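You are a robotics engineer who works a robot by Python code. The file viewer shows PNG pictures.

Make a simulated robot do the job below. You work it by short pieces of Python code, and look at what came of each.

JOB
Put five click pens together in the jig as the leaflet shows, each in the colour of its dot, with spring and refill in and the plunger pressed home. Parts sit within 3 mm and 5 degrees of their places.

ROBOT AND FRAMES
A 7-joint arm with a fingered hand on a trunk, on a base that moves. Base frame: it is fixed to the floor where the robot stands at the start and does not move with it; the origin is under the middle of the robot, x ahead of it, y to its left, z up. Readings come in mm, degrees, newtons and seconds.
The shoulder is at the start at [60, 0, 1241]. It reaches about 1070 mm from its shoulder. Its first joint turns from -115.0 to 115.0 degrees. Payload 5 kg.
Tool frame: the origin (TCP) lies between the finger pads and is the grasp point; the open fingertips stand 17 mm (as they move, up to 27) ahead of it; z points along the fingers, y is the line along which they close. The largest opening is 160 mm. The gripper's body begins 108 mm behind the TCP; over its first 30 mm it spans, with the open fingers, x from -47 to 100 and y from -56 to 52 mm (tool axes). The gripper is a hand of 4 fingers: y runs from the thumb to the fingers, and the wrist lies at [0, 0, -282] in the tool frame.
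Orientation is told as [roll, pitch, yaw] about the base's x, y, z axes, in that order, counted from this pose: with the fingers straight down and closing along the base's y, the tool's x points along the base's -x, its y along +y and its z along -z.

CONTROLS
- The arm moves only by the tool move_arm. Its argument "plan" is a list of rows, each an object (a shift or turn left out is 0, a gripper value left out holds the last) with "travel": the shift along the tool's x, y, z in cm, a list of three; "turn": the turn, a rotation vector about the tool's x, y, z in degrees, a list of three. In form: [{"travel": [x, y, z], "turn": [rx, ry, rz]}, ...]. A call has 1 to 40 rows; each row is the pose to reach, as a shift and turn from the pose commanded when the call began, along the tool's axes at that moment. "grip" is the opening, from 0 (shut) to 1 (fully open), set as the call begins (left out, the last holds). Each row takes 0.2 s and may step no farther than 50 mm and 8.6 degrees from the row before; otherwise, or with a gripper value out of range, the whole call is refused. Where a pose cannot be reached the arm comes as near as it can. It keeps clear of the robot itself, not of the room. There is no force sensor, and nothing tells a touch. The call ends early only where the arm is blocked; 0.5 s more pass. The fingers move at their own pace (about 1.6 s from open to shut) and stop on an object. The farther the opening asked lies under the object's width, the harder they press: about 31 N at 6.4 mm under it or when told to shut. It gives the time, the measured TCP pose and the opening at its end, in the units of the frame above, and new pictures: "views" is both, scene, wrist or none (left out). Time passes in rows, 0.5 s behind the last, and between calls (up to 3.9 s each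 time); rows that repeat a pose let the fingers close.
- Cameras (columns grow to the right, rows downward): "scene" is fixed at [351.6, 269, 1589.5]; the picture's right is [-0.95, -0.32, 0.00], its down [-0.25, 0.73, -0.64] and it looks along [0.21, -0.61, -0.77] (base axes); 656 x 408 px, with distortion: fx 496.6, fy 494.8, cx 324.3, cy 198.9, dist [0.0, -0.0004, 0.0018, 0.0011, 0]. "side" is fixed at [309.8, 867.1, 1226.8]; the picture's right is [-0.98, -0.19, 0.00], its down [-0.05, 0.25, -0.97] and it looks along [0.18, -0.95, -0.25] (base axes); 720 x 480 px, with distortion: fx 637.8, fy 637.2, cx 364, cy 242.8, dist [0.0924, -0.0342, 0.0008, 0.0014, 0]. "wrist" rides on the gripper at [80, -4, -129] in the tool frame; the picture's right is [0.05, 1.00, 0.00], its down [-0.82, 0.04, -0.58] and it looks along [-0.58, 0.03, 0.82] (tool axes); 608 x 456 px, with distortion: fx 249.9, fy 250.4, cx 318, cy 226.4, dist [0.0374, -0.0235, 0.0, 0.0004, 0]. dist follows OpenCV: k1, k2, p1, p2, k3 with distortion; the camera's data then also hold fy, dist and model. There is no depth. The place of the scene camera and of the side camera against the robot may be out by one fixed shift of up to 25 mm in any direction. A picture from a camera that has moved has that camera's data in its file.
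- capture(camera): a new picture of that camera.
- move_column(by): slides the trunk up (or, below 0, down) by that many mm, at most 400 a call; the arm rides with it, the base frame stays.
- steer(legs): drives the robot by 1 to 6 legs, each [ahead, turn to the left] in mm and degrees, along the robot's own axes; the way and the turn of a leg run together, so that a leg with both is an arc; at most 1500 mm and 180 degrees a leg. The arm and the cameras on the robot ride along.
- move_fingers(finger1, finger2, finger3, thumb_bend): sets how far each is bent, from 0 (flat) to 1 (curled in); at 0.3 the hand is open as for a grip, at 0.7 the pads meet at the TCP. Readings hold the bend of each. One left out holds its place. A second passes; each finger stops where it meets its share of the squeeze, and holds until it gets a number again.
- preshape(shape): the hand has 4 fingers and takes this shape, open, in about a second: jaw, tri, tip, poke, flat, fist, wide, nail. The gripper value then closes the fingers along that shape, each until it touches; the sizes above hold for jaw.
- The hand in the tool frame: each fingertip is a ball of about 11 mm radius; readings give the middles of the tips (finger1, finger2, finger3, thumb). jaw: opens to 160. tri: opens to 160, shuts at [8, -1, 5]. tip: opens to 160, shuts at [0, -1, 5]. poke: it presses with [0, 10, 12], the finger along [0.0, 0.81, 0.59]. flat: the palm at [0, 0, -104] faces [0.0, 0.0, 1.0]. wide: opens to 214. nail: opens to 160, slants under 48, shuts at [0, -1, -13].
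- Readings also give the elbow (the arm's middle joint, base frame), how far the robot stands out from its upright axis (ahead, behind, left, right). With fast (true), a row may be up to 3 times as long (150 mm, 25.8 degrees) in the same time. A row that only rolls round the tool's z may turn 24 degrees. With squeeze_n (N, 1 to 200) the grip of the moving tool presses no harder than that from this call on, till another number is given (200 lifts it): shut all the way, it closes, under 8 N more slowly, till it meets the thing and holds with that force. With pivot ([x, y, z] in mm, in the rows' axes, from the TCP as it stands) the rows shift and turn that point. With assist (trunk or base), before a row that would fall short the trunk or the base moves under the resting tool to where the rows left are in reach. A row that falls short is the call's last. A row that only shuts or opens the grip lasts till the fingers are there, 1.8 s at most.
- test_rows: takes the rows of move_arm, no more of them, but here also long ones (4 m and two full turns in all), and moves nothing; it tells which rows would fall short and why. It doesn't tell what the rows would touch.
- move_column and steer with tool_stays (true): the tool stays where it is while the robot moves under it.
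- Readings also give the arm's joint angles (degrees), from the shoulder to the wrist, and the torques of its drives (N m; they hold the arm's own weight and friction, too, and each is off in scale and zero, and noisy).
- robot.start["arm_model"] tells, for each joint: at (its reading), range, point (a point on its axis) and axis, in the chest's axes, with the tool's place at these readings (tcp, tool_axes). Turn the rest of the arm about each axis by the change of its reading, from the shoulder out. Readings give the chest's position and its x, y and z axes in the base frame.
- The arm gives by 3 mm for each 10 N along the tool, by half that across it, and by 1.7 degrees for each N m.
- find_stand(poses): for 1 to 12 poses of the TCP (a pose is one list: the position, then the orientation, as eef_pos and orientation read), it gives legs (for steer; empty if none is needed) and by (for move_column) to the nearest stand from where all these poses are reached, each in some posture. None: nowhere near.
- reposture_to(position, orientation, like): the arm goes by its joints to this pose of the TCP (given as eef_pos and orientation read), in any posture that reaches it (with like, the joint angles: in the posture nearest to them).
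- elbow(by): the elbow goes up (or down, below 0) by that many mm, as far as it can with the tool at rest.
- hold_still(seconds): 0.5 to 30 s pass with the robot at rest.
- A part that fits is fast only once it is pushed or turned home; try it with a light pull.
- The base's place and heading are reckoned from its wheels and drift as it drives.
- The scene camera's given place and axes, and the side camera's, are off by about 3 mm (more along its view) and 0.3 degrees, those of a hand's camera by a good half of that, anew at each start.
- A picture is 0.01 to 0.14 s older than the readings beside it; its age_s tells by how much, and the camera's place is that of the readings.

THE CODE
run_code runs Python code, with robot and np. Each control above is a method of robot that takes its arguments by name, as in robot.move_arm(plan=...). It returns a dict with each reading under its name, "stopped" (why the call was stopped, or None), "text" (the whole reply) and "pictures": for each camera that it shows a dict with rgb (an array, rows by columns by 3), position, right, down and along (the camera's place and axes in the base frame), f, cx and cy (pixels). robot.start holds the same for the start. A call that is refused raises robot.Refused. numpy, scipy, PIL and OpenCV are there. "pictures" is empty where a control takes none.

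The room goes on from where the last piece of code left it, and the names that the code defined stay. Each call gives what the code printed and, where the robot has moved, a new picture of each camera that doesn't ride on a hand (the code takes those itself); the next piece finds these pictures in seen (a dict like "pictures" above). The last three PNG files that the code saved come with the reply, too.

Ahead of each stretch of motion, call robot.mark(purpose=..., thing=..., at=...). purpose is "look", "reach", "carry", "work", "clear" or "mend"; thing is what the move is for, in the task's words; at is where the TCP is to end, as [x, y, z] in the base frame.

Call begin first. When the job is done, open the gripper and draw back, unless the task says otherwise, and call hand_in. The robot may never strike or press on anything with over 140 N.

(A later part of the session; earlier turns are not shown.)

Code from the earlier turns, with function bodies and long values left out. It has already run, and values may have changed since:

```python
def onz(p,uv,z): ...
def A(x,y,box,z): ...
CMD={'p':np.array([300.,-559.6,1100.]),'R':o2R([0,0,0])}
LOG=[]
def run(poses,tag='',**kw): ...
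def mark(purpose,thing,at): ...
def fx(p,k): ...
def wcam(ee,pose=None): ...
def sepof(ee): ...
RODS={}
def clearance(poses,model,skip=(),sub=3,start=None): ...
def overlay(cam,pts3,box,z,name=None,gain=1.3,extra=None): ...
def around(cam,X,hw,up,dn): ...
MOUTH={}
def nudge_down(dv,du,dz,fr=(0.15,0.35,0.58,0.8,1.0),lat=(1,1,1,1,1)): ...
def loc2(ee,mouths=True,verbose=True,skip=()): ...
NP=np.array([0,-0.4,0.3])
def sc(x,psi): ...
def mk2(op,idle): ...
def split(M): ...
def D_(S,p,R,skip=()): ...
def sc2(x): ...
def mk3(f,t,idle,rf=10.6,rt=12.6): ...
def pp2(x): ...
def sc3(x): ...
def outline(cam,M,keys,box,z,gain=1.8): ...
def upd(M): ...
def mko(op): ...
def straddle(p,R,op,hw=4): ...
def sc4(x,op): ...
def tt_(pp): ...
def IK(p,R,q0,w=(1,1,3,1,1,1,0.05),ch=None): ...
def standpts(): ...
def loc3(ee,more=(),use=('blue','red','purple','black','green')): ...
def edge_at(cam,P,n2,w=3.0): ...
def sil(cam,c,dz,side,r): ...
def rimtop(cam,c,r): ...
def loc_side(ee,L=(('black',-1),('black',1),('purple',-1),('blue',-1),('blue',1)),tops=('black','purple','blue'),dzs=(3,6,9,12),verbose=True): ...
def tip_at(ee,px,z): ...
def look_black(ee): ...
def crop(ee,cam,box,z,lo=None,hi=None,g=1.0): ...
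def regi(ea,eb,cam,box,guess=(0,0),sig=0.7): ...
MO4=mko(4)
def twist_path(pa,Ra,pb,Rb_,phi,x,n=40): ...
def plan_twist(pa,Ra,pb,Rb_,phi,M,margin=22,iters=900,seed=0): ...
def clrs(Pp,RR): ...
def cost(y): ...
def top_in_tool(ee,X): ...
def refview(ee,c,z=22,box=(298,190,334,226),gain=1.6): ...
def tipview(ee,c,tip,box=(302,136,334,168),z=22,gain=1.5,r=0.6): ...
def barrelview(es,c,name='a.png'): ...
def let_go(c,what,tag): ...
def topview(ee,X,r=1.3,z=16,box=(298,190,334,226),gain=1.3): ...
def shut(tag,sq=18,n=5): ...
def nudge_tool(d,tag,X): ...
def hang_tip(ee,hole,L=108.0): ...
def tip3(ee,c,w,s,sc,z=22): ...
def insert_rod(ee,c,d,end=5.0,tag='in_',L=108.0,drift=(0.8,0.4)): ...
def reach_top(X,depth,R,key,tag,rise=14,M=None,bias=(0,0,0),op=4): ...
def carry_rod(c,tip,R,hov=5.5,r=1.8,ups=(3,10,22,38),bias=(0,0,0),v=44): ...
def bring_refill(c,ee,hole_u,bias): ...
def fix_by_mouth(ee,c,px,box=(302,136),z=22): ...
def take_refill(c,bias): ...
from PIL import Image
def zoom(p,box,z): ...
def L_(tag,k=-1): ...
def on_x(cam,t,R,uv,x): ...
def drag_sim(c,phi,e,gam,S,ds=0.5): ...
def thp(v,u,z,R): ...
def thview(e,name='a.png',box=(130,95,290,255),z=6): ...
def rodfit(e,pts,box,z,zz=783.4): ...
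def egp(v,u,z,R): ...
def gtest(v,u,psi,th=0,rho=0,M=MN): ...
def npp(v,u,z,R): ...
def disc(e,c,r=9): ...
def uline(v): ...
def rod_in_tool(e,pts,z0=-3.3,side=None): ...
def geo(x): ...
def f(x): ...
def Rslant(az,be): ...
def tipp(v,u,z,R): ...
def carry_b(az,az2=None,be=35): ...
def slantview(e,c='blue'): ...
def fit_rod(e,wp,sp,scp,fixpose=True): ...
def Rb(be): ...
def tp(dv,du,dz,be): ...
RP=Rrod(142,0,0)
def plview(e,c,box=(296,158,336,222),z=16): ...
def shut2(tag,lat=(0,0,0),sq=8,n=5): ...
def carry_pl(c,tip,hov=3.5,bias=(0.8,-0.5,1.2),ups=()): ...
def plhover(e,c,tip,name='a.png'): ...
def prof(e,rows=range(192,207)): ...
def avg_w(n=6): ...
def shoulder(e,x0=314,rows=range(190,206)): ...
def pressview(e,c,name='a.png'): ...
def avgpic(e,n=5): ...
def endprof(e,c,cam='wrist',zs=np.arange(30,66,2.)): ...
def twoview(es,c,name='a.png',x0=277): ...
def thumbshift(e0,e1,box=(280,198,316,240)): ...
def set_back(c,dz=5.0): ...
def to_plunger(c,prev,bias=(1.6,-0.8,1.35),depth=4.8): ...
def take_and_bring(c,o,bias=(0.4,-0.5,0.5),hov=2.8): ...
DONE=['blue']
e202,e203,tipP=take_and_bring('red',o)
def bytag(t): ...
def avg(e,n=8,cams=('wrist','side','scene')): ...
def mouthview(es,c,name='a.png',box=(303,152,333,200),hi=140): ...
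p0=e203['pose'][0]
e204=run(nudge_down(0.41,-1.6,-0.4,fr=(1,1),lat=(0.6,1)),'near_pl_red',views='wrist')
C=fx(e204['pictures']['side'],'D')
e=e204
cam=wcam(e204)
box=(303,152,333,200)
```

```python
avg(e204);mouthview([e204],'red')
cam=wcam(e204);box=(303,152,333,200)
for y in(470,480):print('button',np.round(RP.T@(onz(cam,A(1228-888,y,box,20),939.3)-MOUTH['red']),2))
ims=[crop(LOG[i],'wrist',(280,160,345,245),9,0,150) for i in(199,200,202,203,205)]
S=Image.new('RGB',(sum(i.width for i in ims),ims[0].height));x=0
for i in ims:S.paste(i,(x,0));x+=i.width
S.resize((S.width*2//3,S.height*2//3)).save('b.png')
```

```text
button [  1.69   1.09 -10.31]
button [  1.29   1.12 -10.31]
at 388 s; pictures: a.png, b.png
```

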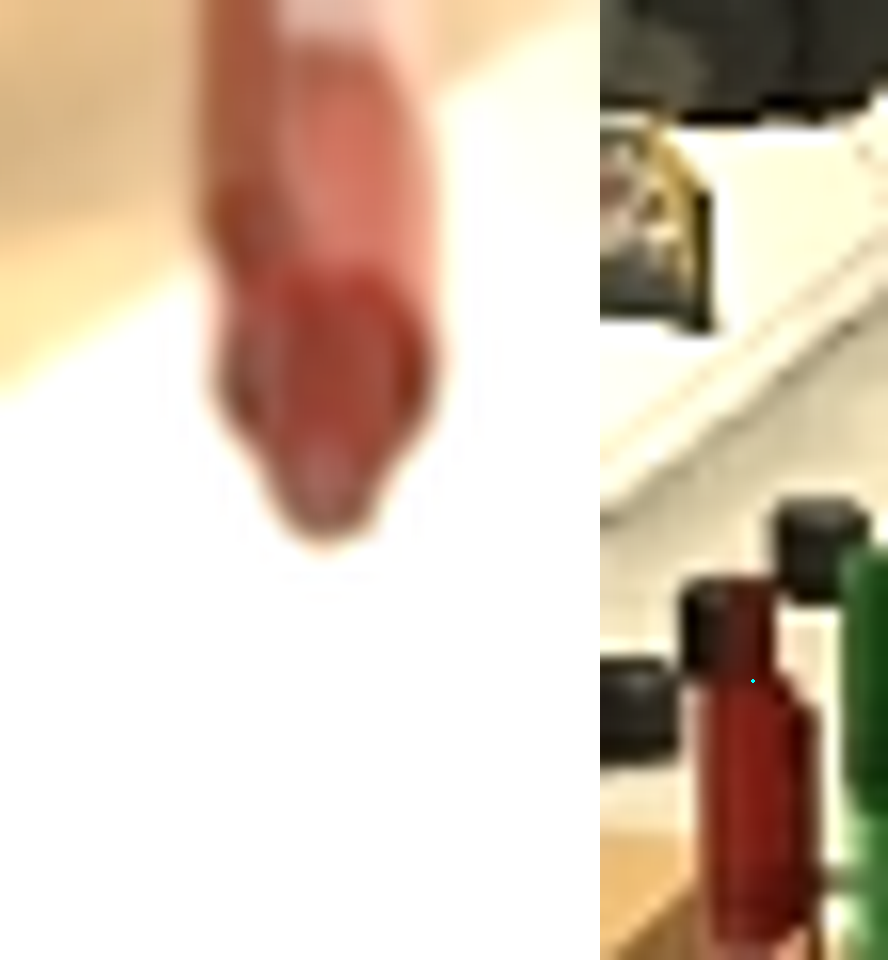

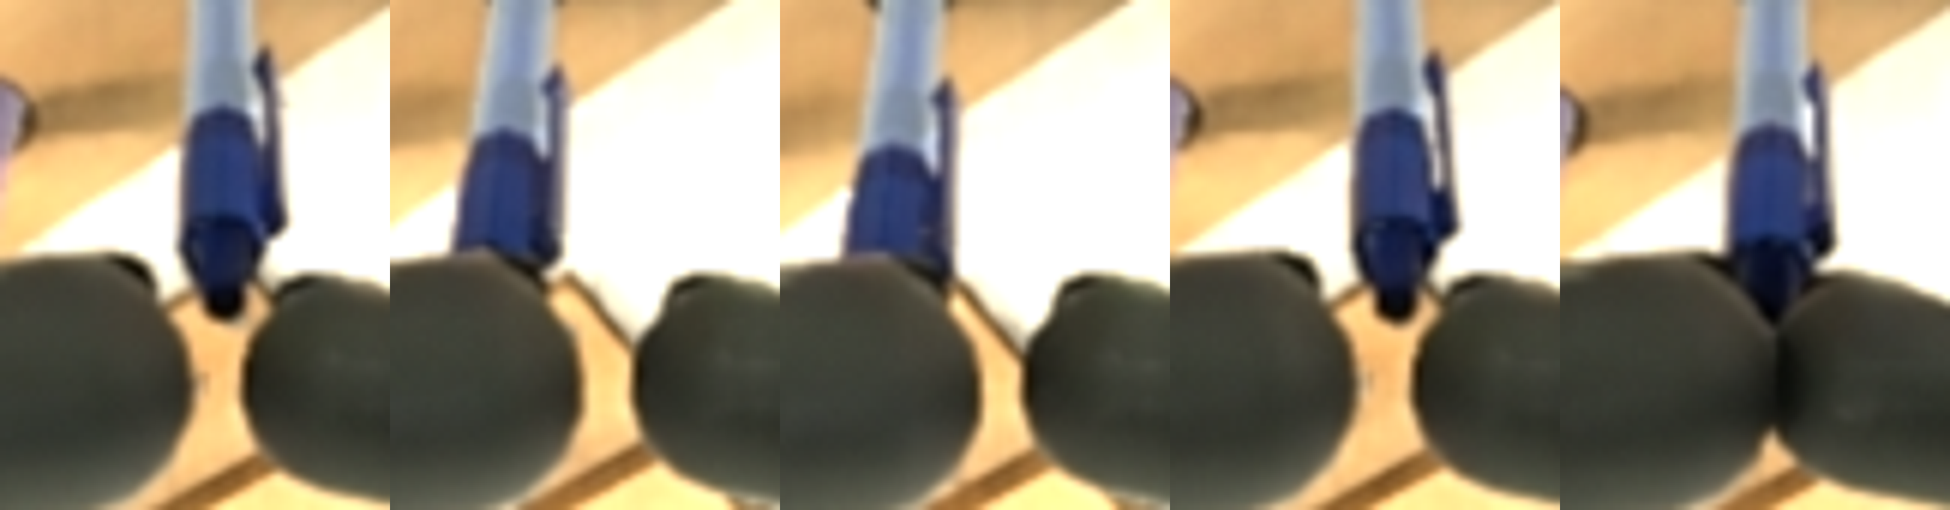

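```python
def at_(c,x,y,h): return (MOUTH[c]+RP@np.array([x,y,-h])-RP@NP,RP)
def rel_(e,c): return np.round(RP.T@(e['pose'][0]+e['pose'][1]@NP-MOUTH[c]),1)
bx,by=2.4,15.1
ps=[at_('red',0.2,2,51),at_('red',1.4,9,36),at_('red',bx,14.5,21),at_('red',bx,by,12.5),at_('red',bx,by,7),at_('red',bx,by,2.5),at_('red',bx,by,-1.2),at_('red',bx,by,-4.2),at_('red',bx,by,-4.2)]
print(list(RODS),list(MO4));cl_=clearance(ps,MO4,skip=('b_red','red'));print(tt_(ps))
```

```text
['p_black', 'p_green', 'p_purple', 'b_blue', 'clip_blue', 'b_black', 'clip_black', 'b_red', 'clip_red', 'b_purple', 'clip_purple', 'b_green', 'clip_green', 'pin0', 'pin1', 'pin2', 'pin3', 'pin4', 'top_blue'] ['f1', 'f2', 'f3', 'th', 'palm', 'cam']
  clear: [('th-clip_red', -2.6, 8), ('f2-clip_red', 10.9, 7), ('th-clip_green', 16.0, 8), ('th-b_green', 18.4, 8), ('f2-clip_green', 53.1, 7), ('th-clip_blue', 55.8, 8)]
every row is in reach
at 388 s; pictures: scene, side
```

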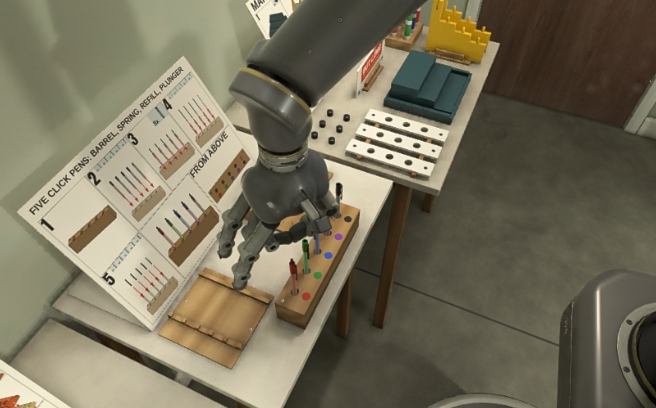

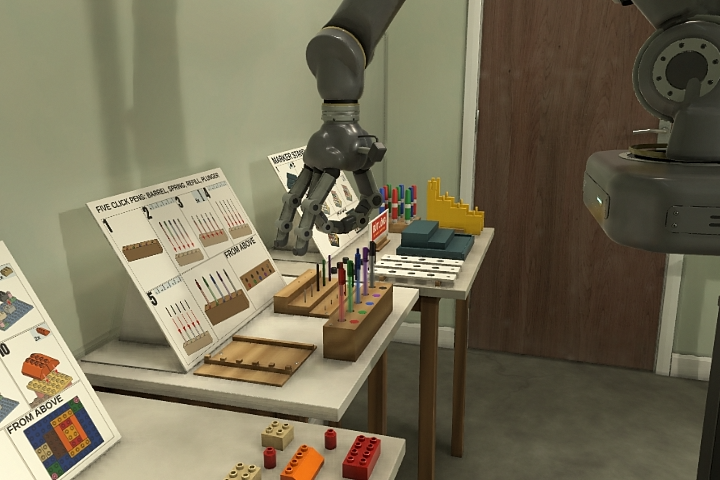

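```python
mark('work','red plunger',ps[-1][0])
e205=run(ps,'press_red',views='wrist',grip=4/160);loc2(e205,skip=('red','blue'));avg(e205,4)
print(rel_(e205,'red'),np.round(RP.T@(np.array(e205['eef_pos'])-CMD['p']),1),np.round(e205['joint torques'],1),np.round(e204['joint torques'],1),sepof(e205))
twoview([LOG[202],e205],'blue',x0=275)
twoview([e205],'red','b.png',x0=275)
```

```text
t 390.7 pos [533.3, -96.4, 928.3] ori [-0.1, -0.1, -43.7] w 4.6 stop None | cmd [534.3 -95.  925.1] dR 0.15
   tips [[29.3, 125.0, -15.6], [0.6, 12.9, -10.5], [-30.2, 123.1, -13.7], [0.4, -12.9, -14.3]] bend [0.02, 0.73, 0.01, 0.87] q [19.8, 35.4, 9.9, 115.3, -20.5, 35.0, -56.9]
  used ['jig_screw', 'd_red', 'd_green', 'd_blue']
  fix [ 1.2   0.35 -0.07] [ 0.02 -0.02 -0.03] [] res 1.7 vs cmd [ 0.8 -1.4  3. ]
[ 0.9 14.5  1.2] [-0.2 -1.7 -3.2] [ -0.5 -15.6   2.9  -8.1   0.3  -0.1   0.1] [  0.3 -16.6   3.4 -12.1   0.2  -0.1  -0. ] 26.079110414276023
at 391 s; pictures: scene, side, a.png, b.png
```

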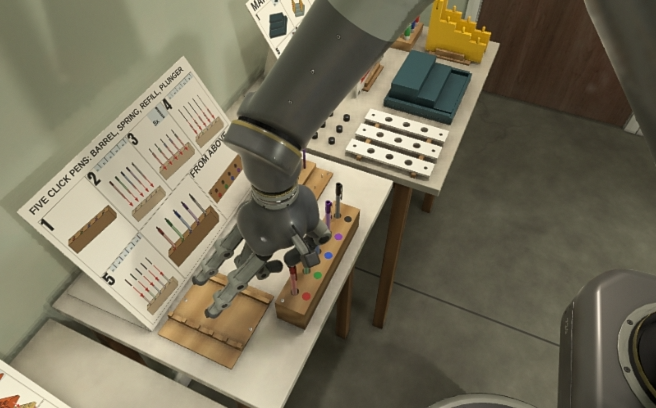

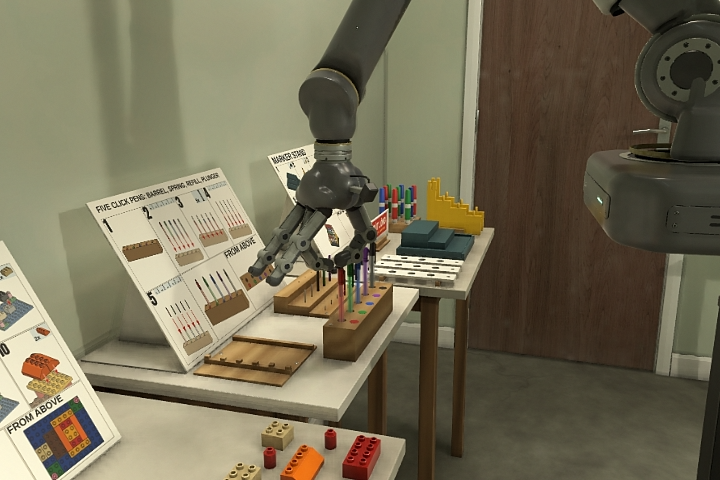

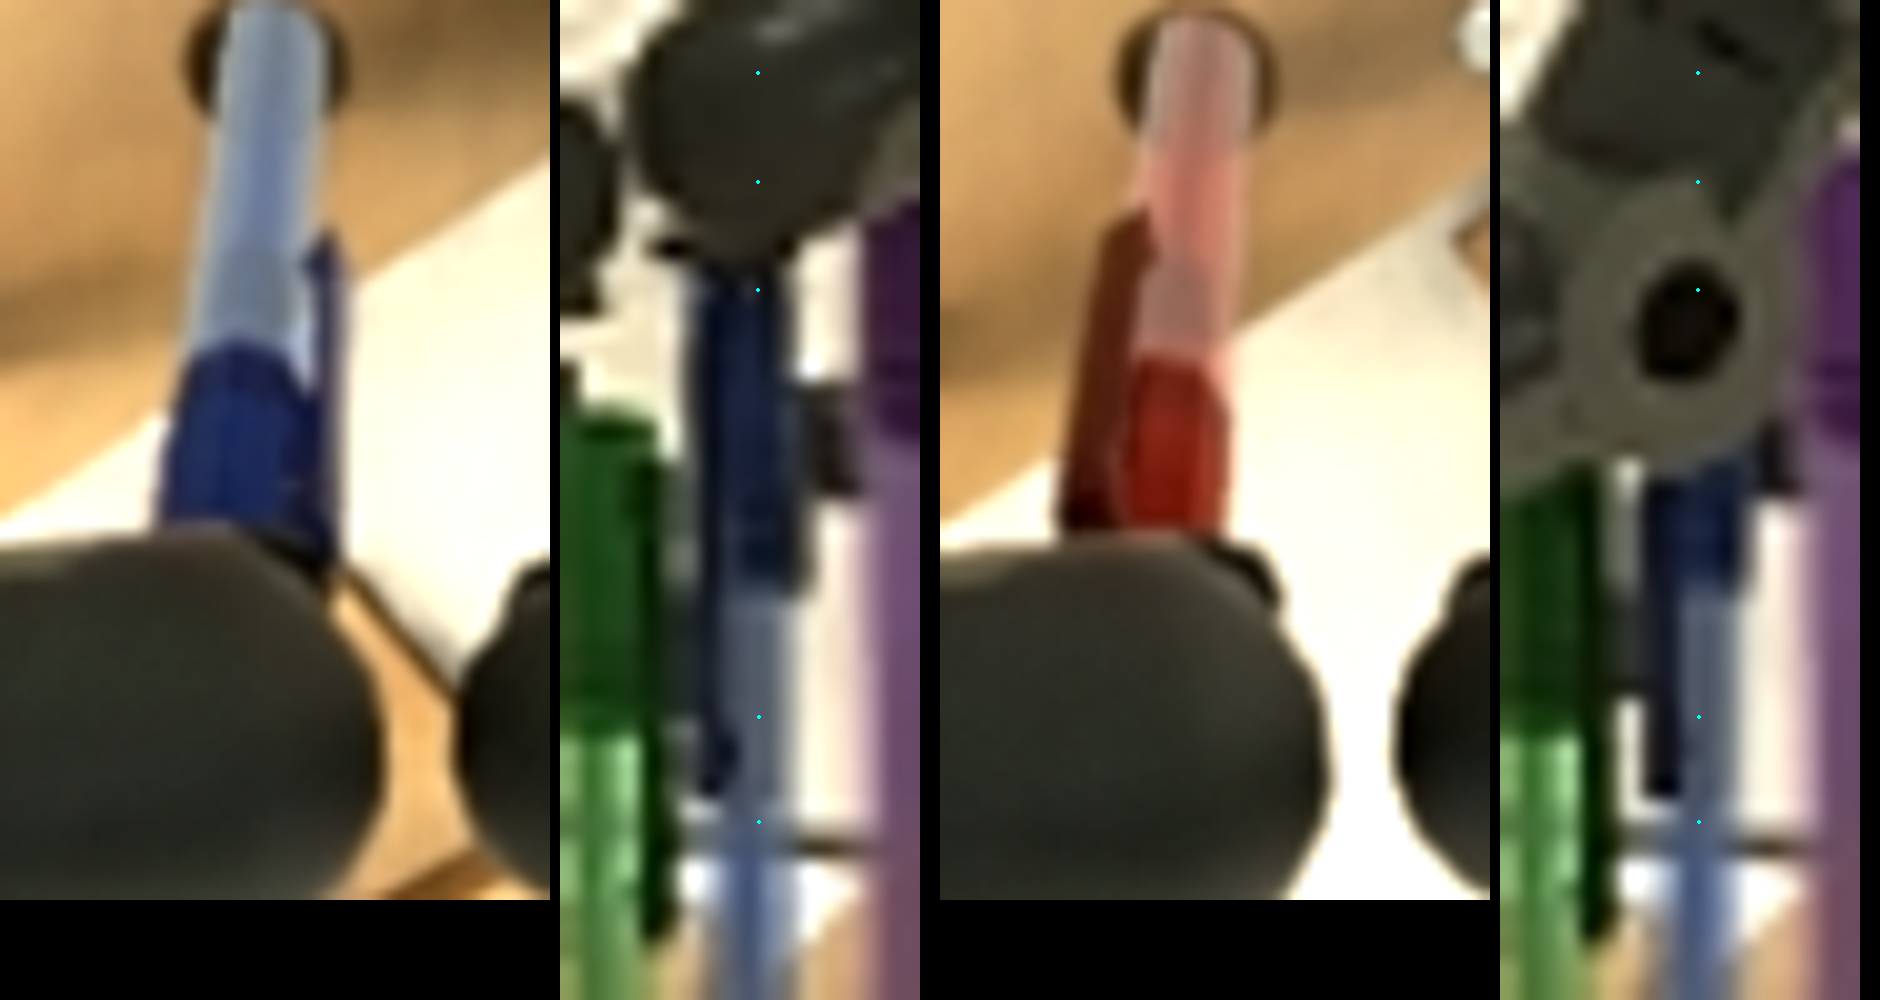

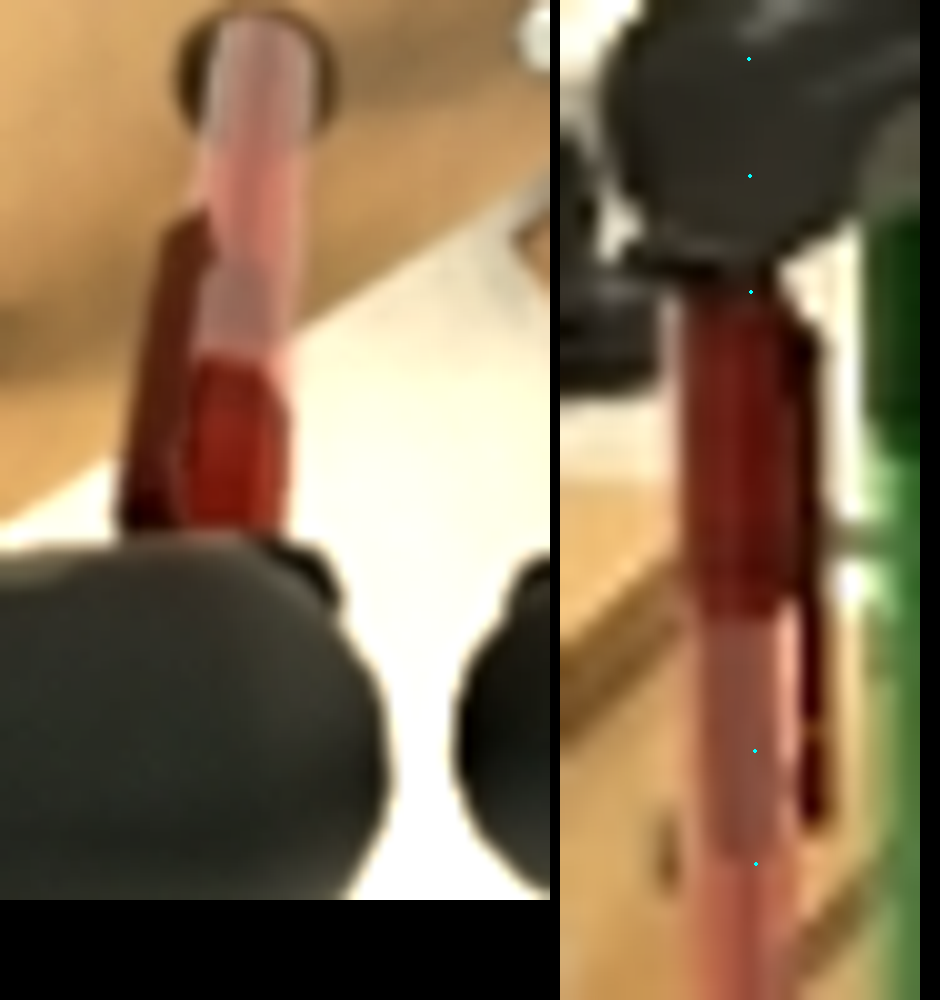

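```python
ps=[at_('red',bx,by,-5.7),at_('red',bx,by,-5.7),at_('red',bx,by,1),at_('red',bx,by,10),at_('red',bx,by-3,13.5),at_('red',bx,6,13),at_('red',bx,2.2,12)]
e206=run(ps,'up_red',views='wrist');loc2(e206,skip=('red','blue'));avg(e206,4)
print(rel_(e206,'red'))
twoview([LOG[203],e206],'red',x0=288)
```

```text
t 392.5 pos [525.8, -105.0, 942.0] ori [0.2, 0.0, -43.7] w 4.4 stop None | cmd [ 525.4 -104.3  941.3] dR 0.21
   tips [[29.3, 125.0, -15.6], [0.6, 12.9, -10.5], [-30.2, 123.1, -13.7], [0.2, -15.1, -14.8]] bend [0.02, 0.73, 0.01, 0.6] q [22.0, 33.1, 10.6, 116.6, -20.1, 36.0, -59.2]
  used ['jig_screw', 'd_red', 'd_green']
  fix [ 0.33 -0.89  0.42] [-0.02 -0.01 -0.02] [] res 2.1 vs cmd [ 1.4 -1.3  1. ]
[  0.5   2.1 -13. ]
at 392 s; pictures: scene, side, a.png
```

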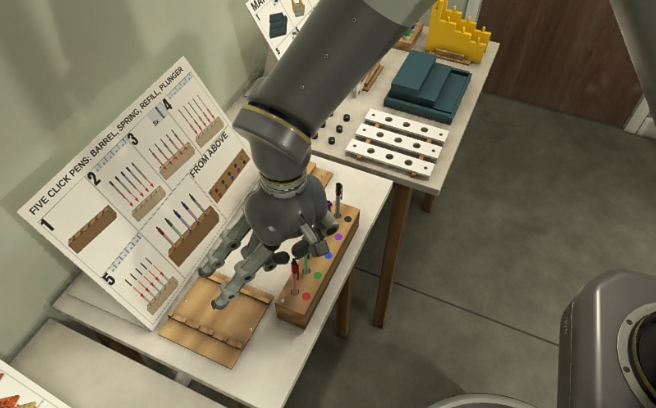

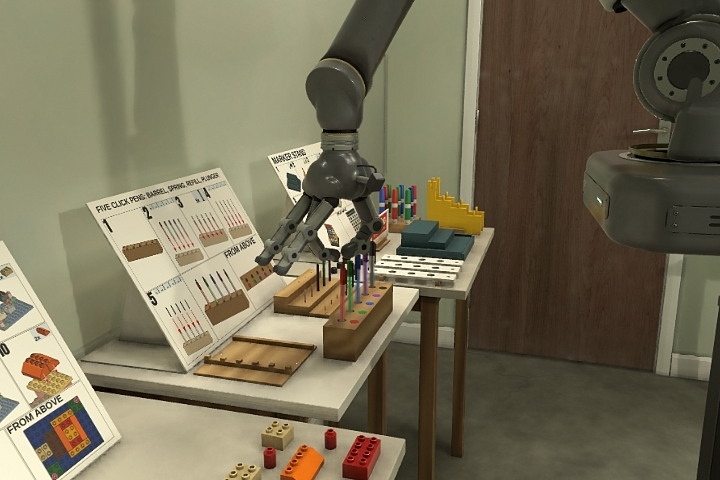

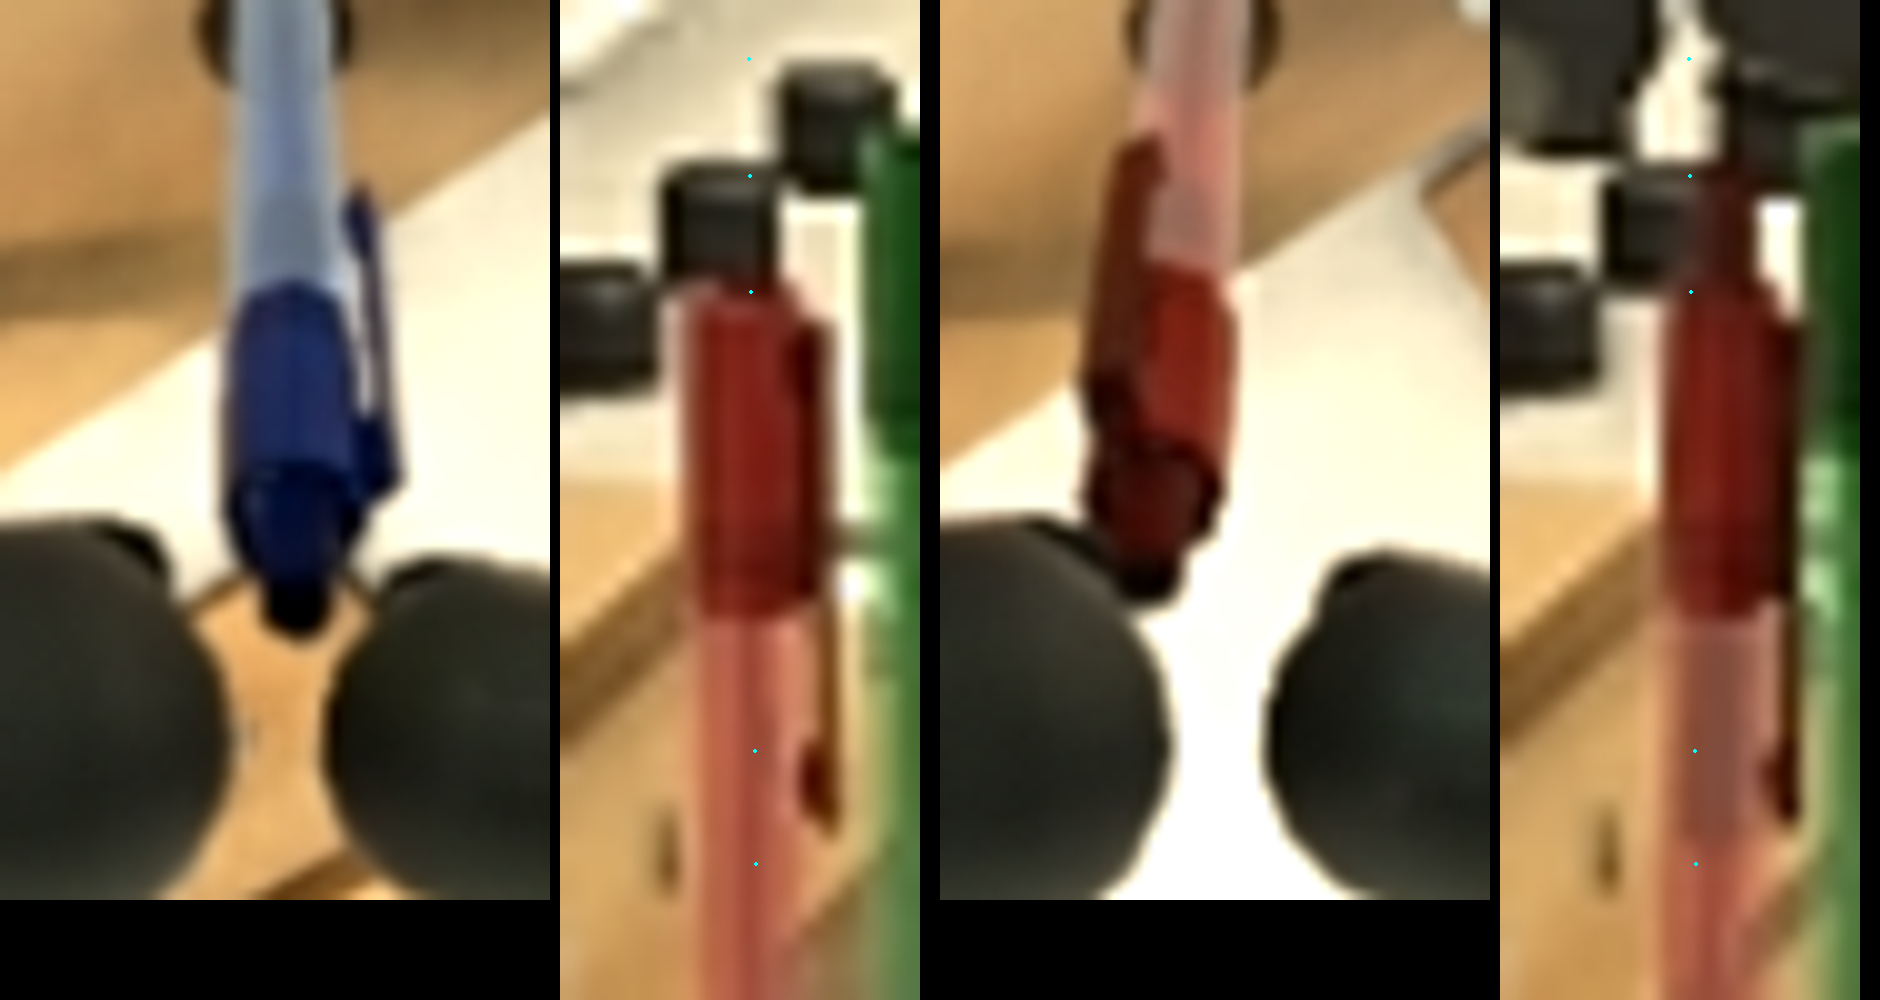

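```python
print(LOG[203]['bend'],LOG[203]['fingertips'],LOG[202]['bend'],LOG[204]['bend'])
ps=[at_('red',3.6,-1.2,12),at_('red',3.9,-2.0,8.5),at_('red',3.9,-2.0,4.5)]
e207=run(ps,'down_try_red',views='wrist');loc2(e207,skip=('red','blue'));avg(e207,4)
print(rel_(e207,'red'))
twoview([e206,e207],'red',x0=288)
```

```text
[0.01, 0.73, 0.02, 0.6] [[29.9, 124.5, -15.6], [-0.1, 11.5, -11.5], [-29.5, 123.8, -14.1], [-0.9, -15.2, -14.0]] [0.01, 0.73, 0.02, 0.86] [0.01, 0.73, 0.02, 0.6]
t 393.4 pos [521.4, -105.7, 934.1] ori [0.2, 0.0, -43.7] w 4.4 stop None | cmd [ 521.4 -106.3  933.8] dR 0.21
   tips [[29.3, 125.0, -15.6], [0.6, 12.9, -10.5], [-30.2, 123.1, -13.7], [0.2, -15.1, -14.8]] bend [0.02, 0.73, 0.01, 0.6] q [21.9, 33.6, 10.4, 117.2, -20.1, 34.7, -58.7]
  used ['jig_screw', 'd_red', 'd_green']
  fix [ 0.81 -0.45  0.35] [-0.01 -0.02 -0.01] [] res 0.7 vs cmd [ 1.  -0.3  1.5]
[ 2.9 -1.7 -6. ]
at 393 s; pictures: scene, side, a.png
```

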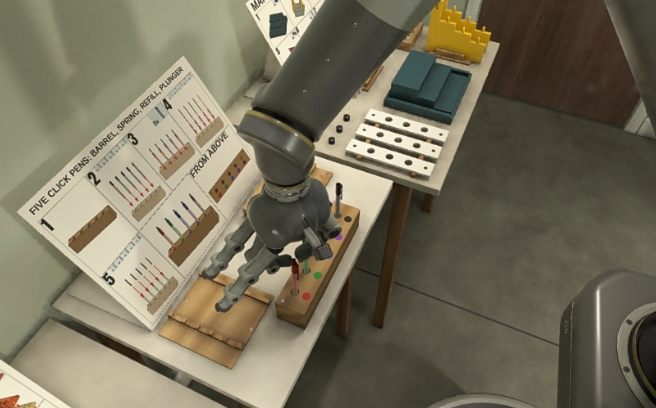

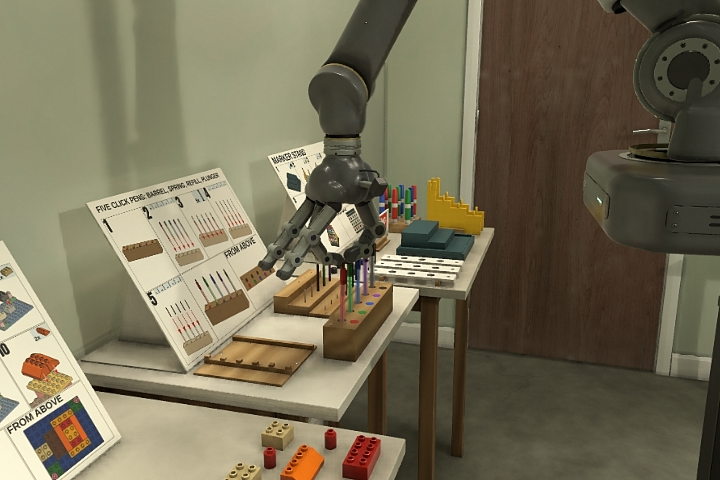

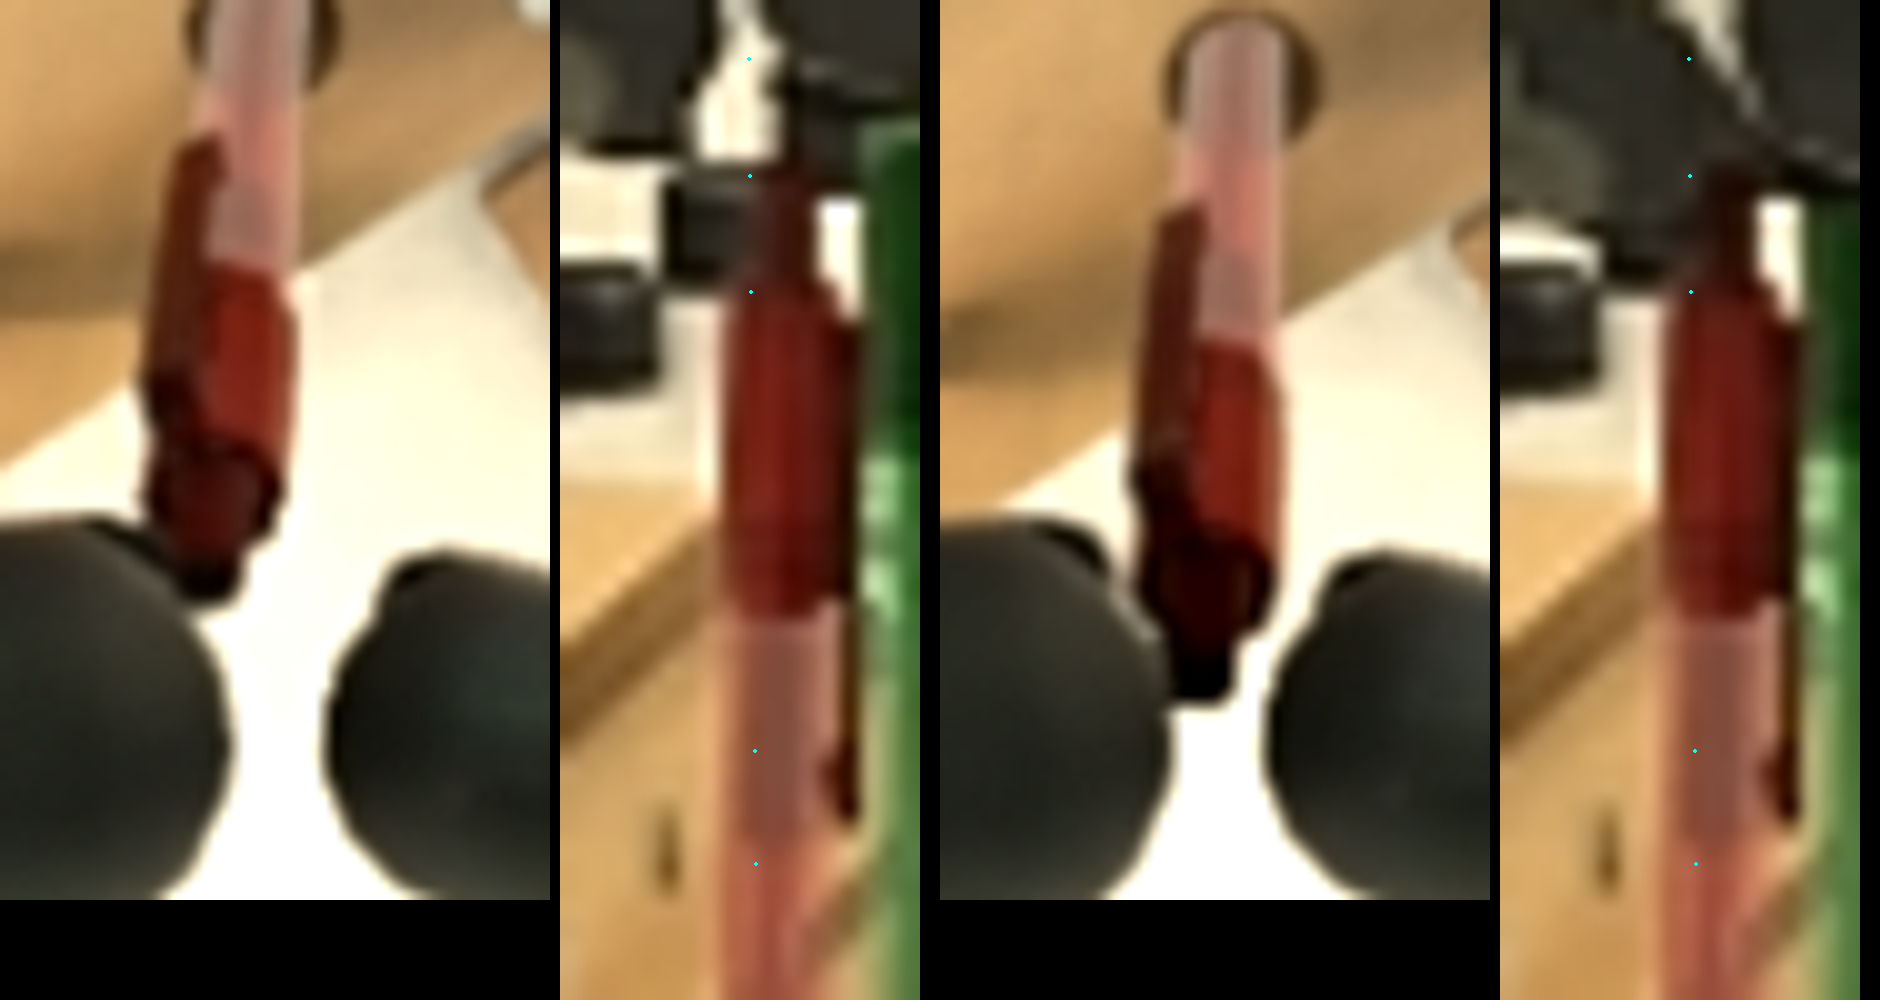

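```python
ps=[at_('red',3.7,-2.2,3.8)]*4+[at_('red',3.0,-1.2,6),at_('red',2.0,0.2,9)]
e208=run(ps,'pull_red',views='wrist',grip=0,squeeze_n=8);loc2(e208,skip=('red','blue'));avg(e208,4)
print(rel_(e208,'red'),sepof(e208))
twoview([e207,e208],'red',x0=288)
```

```text
t 395.3 pos [524.0, -106.1, 939.1] ori [0.2, 0.0, -43.7] w 0.0 stop None | cmd [ 524.3 -106.   938.3] dR 0.21
   tips [[29.9, 100.4, 3.0], [-0.6, 9.2, -11.8], [-30.0, 101.4, 1.7], [0.2, -12.0, -14.1]] bend [0.23, 0.75, 0.22, 0.85] q [21.9, 33.4, 10.5, 116.8, -20.2, 35.5, -59.0]
  used ['d_red']
  fix [ 1.18 -0.76  0.2 ] [-0.02 -0.02  0.  ] [] res 0.7 vs cmd [ 0.9 -0.5  0.7]
[ 1.   0.4 -9.7] 21.339400179011594
at 396 s; pictures: scene, side, a.png
```

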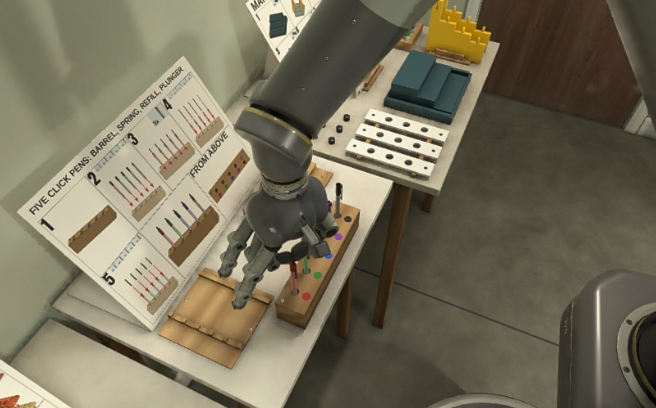

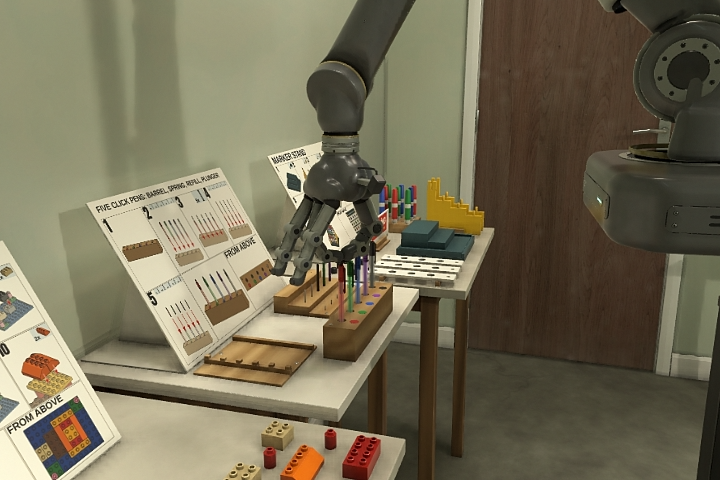

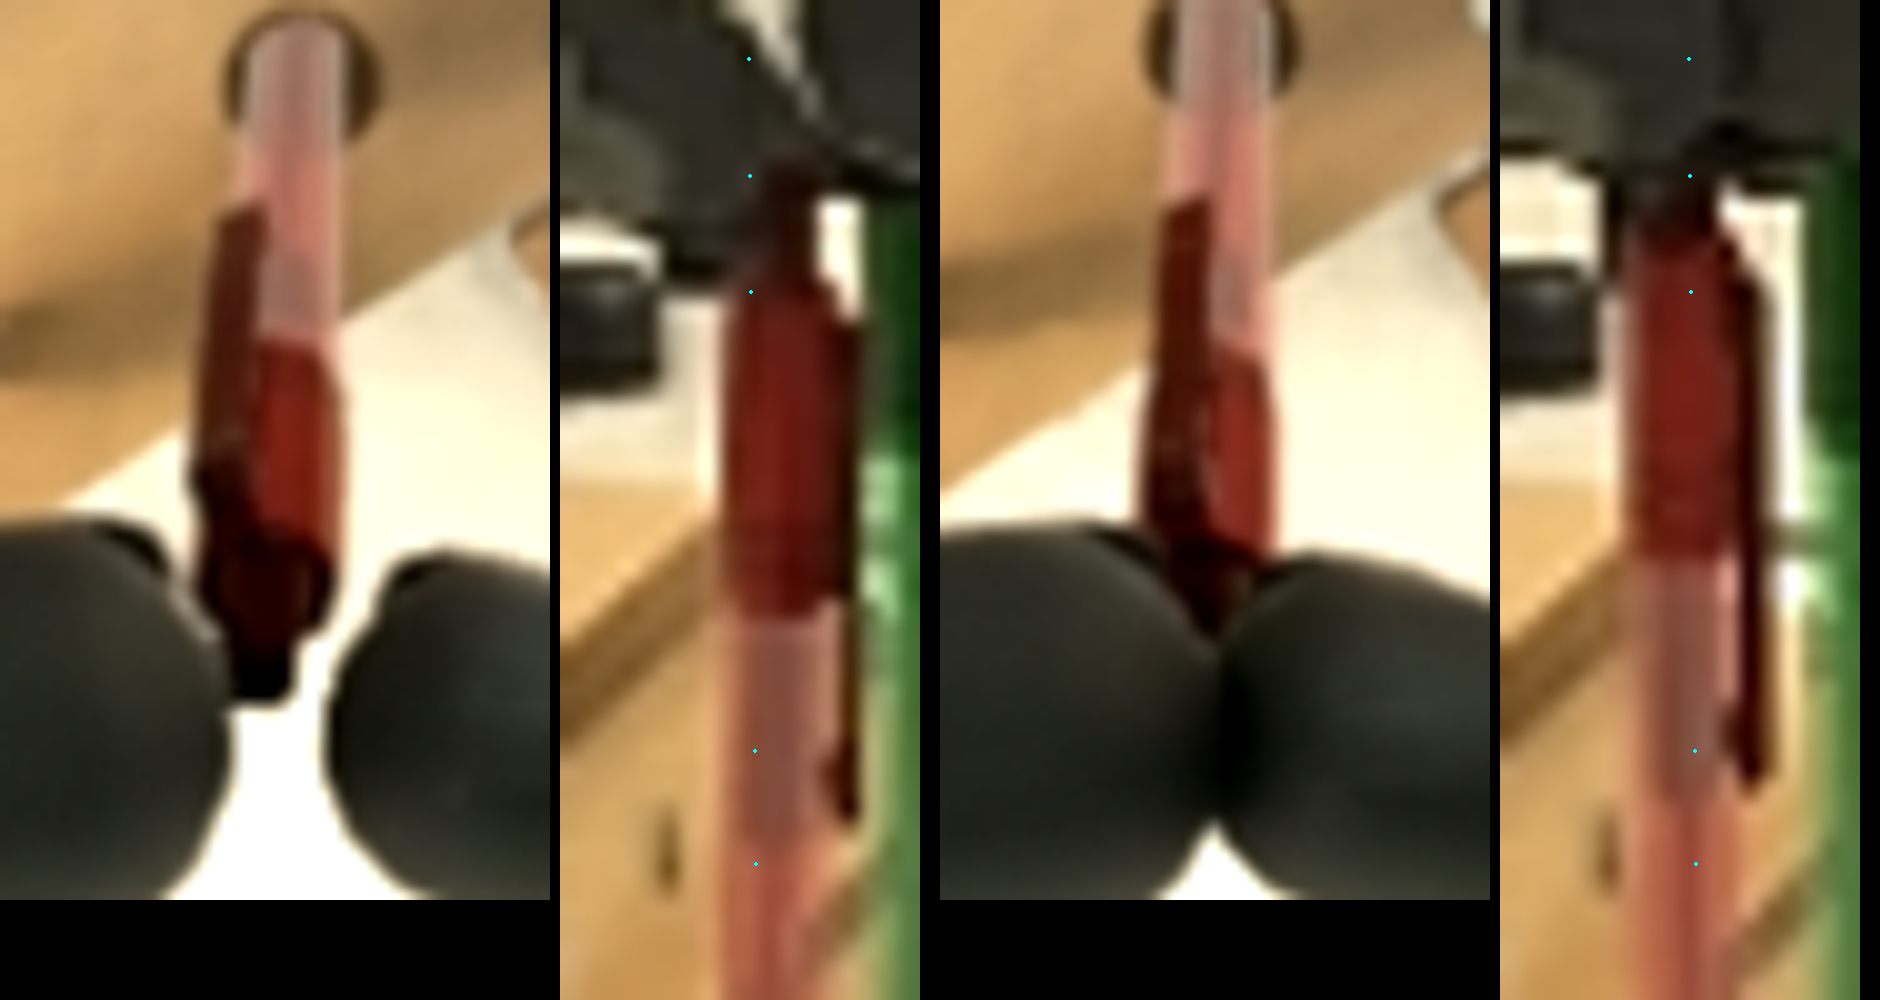

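```python
e209=set_back('red',5.2);avg(e209,3,('side',));DONE.append('red')
C=fx(e209['pictures']['side'],'D');overlay(C,None,around(C,MOUTH['red'],9,14,36),20,'b.png',gain=1.2,extra=np.array([MOUTH['red']+[0,0,z] for z in(-50,-40,0,10,20)]))
```

```text
t 396.7 pos [522.5, -107.0, 932.8] ori [0.2, 0.0, -43.7] w 0.0 stop None | cmd [ 524.3 -106.   933.1] dR 0.21
   tips [[29.9, 100.4, 3.0], [-0.6, 9.2, -11.8], [-30.7, 99.5, 2.8], [0.2, -12.0, -14.1]] bend [0.23, 0.75, 0.23, 0.85] q [21.9, 34.0, 10.3, 116.9, -20.2, 34.8, -58.7]
at 397 s; pictures: scene, side, b.png
```

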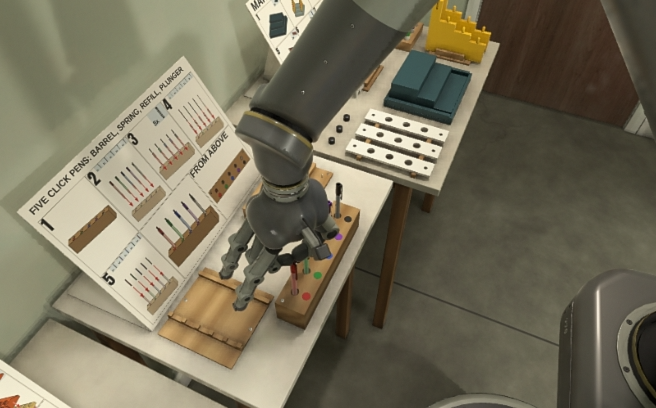

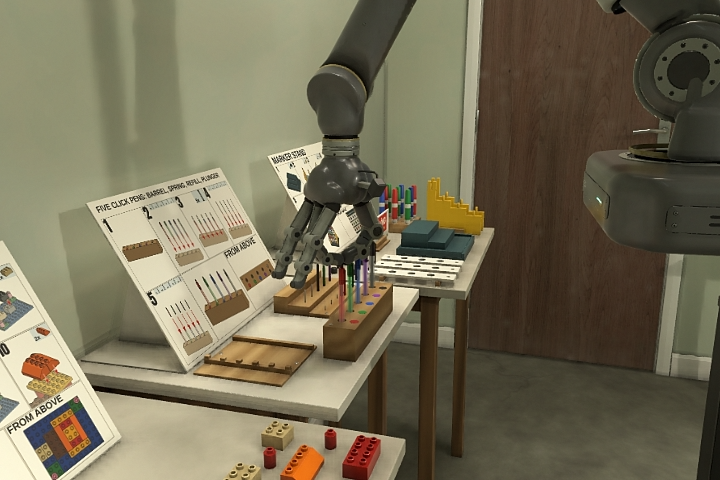

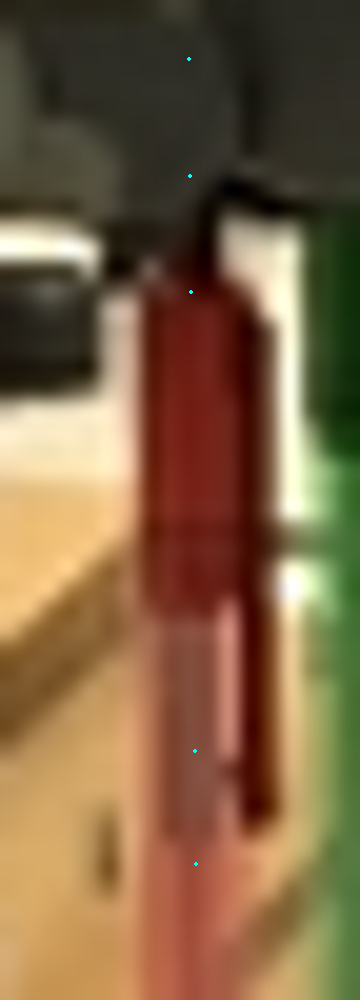

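```python
e210,o=to_plunger('black','red',depth=5.2)
avg(e210,3,('side',))
C=fx(e210['pictures']['side'],'D');overlay(C,None,(290,240,400,370),7,'b.png',gain=1.2,extra=np.array([MOUTH[c]+[0,0,z] for c in MOUTH for z in(0,10)]))
```

```text
best len 280 clr 12.4 wrist 476
  clear: [('th-p_green', 10.5, 11), ('th-top_blue', 13.7, 2), ('f2-top_red', 14.7, 0), ('f3-leaflet', 16.3, 11), ('th-top_red', 16.9, 0), ('th-clip_blue', 20.0, 2)]
15 every row is in reach
t 400.5 pos [631.7, -349.7, 853.0] ori [0.2, 0.0, -43.7] w 4.4 stop None | cmd [ 631.7 -350.2  853.2] dR 0.21
   tips [[29.7, 124.5, -15.6], [0.2, 14.2, -11.8], [-30.4, 123.1, -13.3], [-0.4, -15.3, -13.4]] bend [0.02, 0.73, 0.02, 0.86] q [37.0, 62.8, 9.2, 71.7, -25.3, 53.9, -85.6]
  fix [ 0.84 -0.72  0.16] [ 0.02 -0.01  0.  ] [] res 1.4 vs cmd [ 1.5 -0.3  0.4]
  used ['s1', 'black']
top in tool [-0.43 -0.33 -6.19]
at 401 s; pictures: scene, side, a.png, b.png
```

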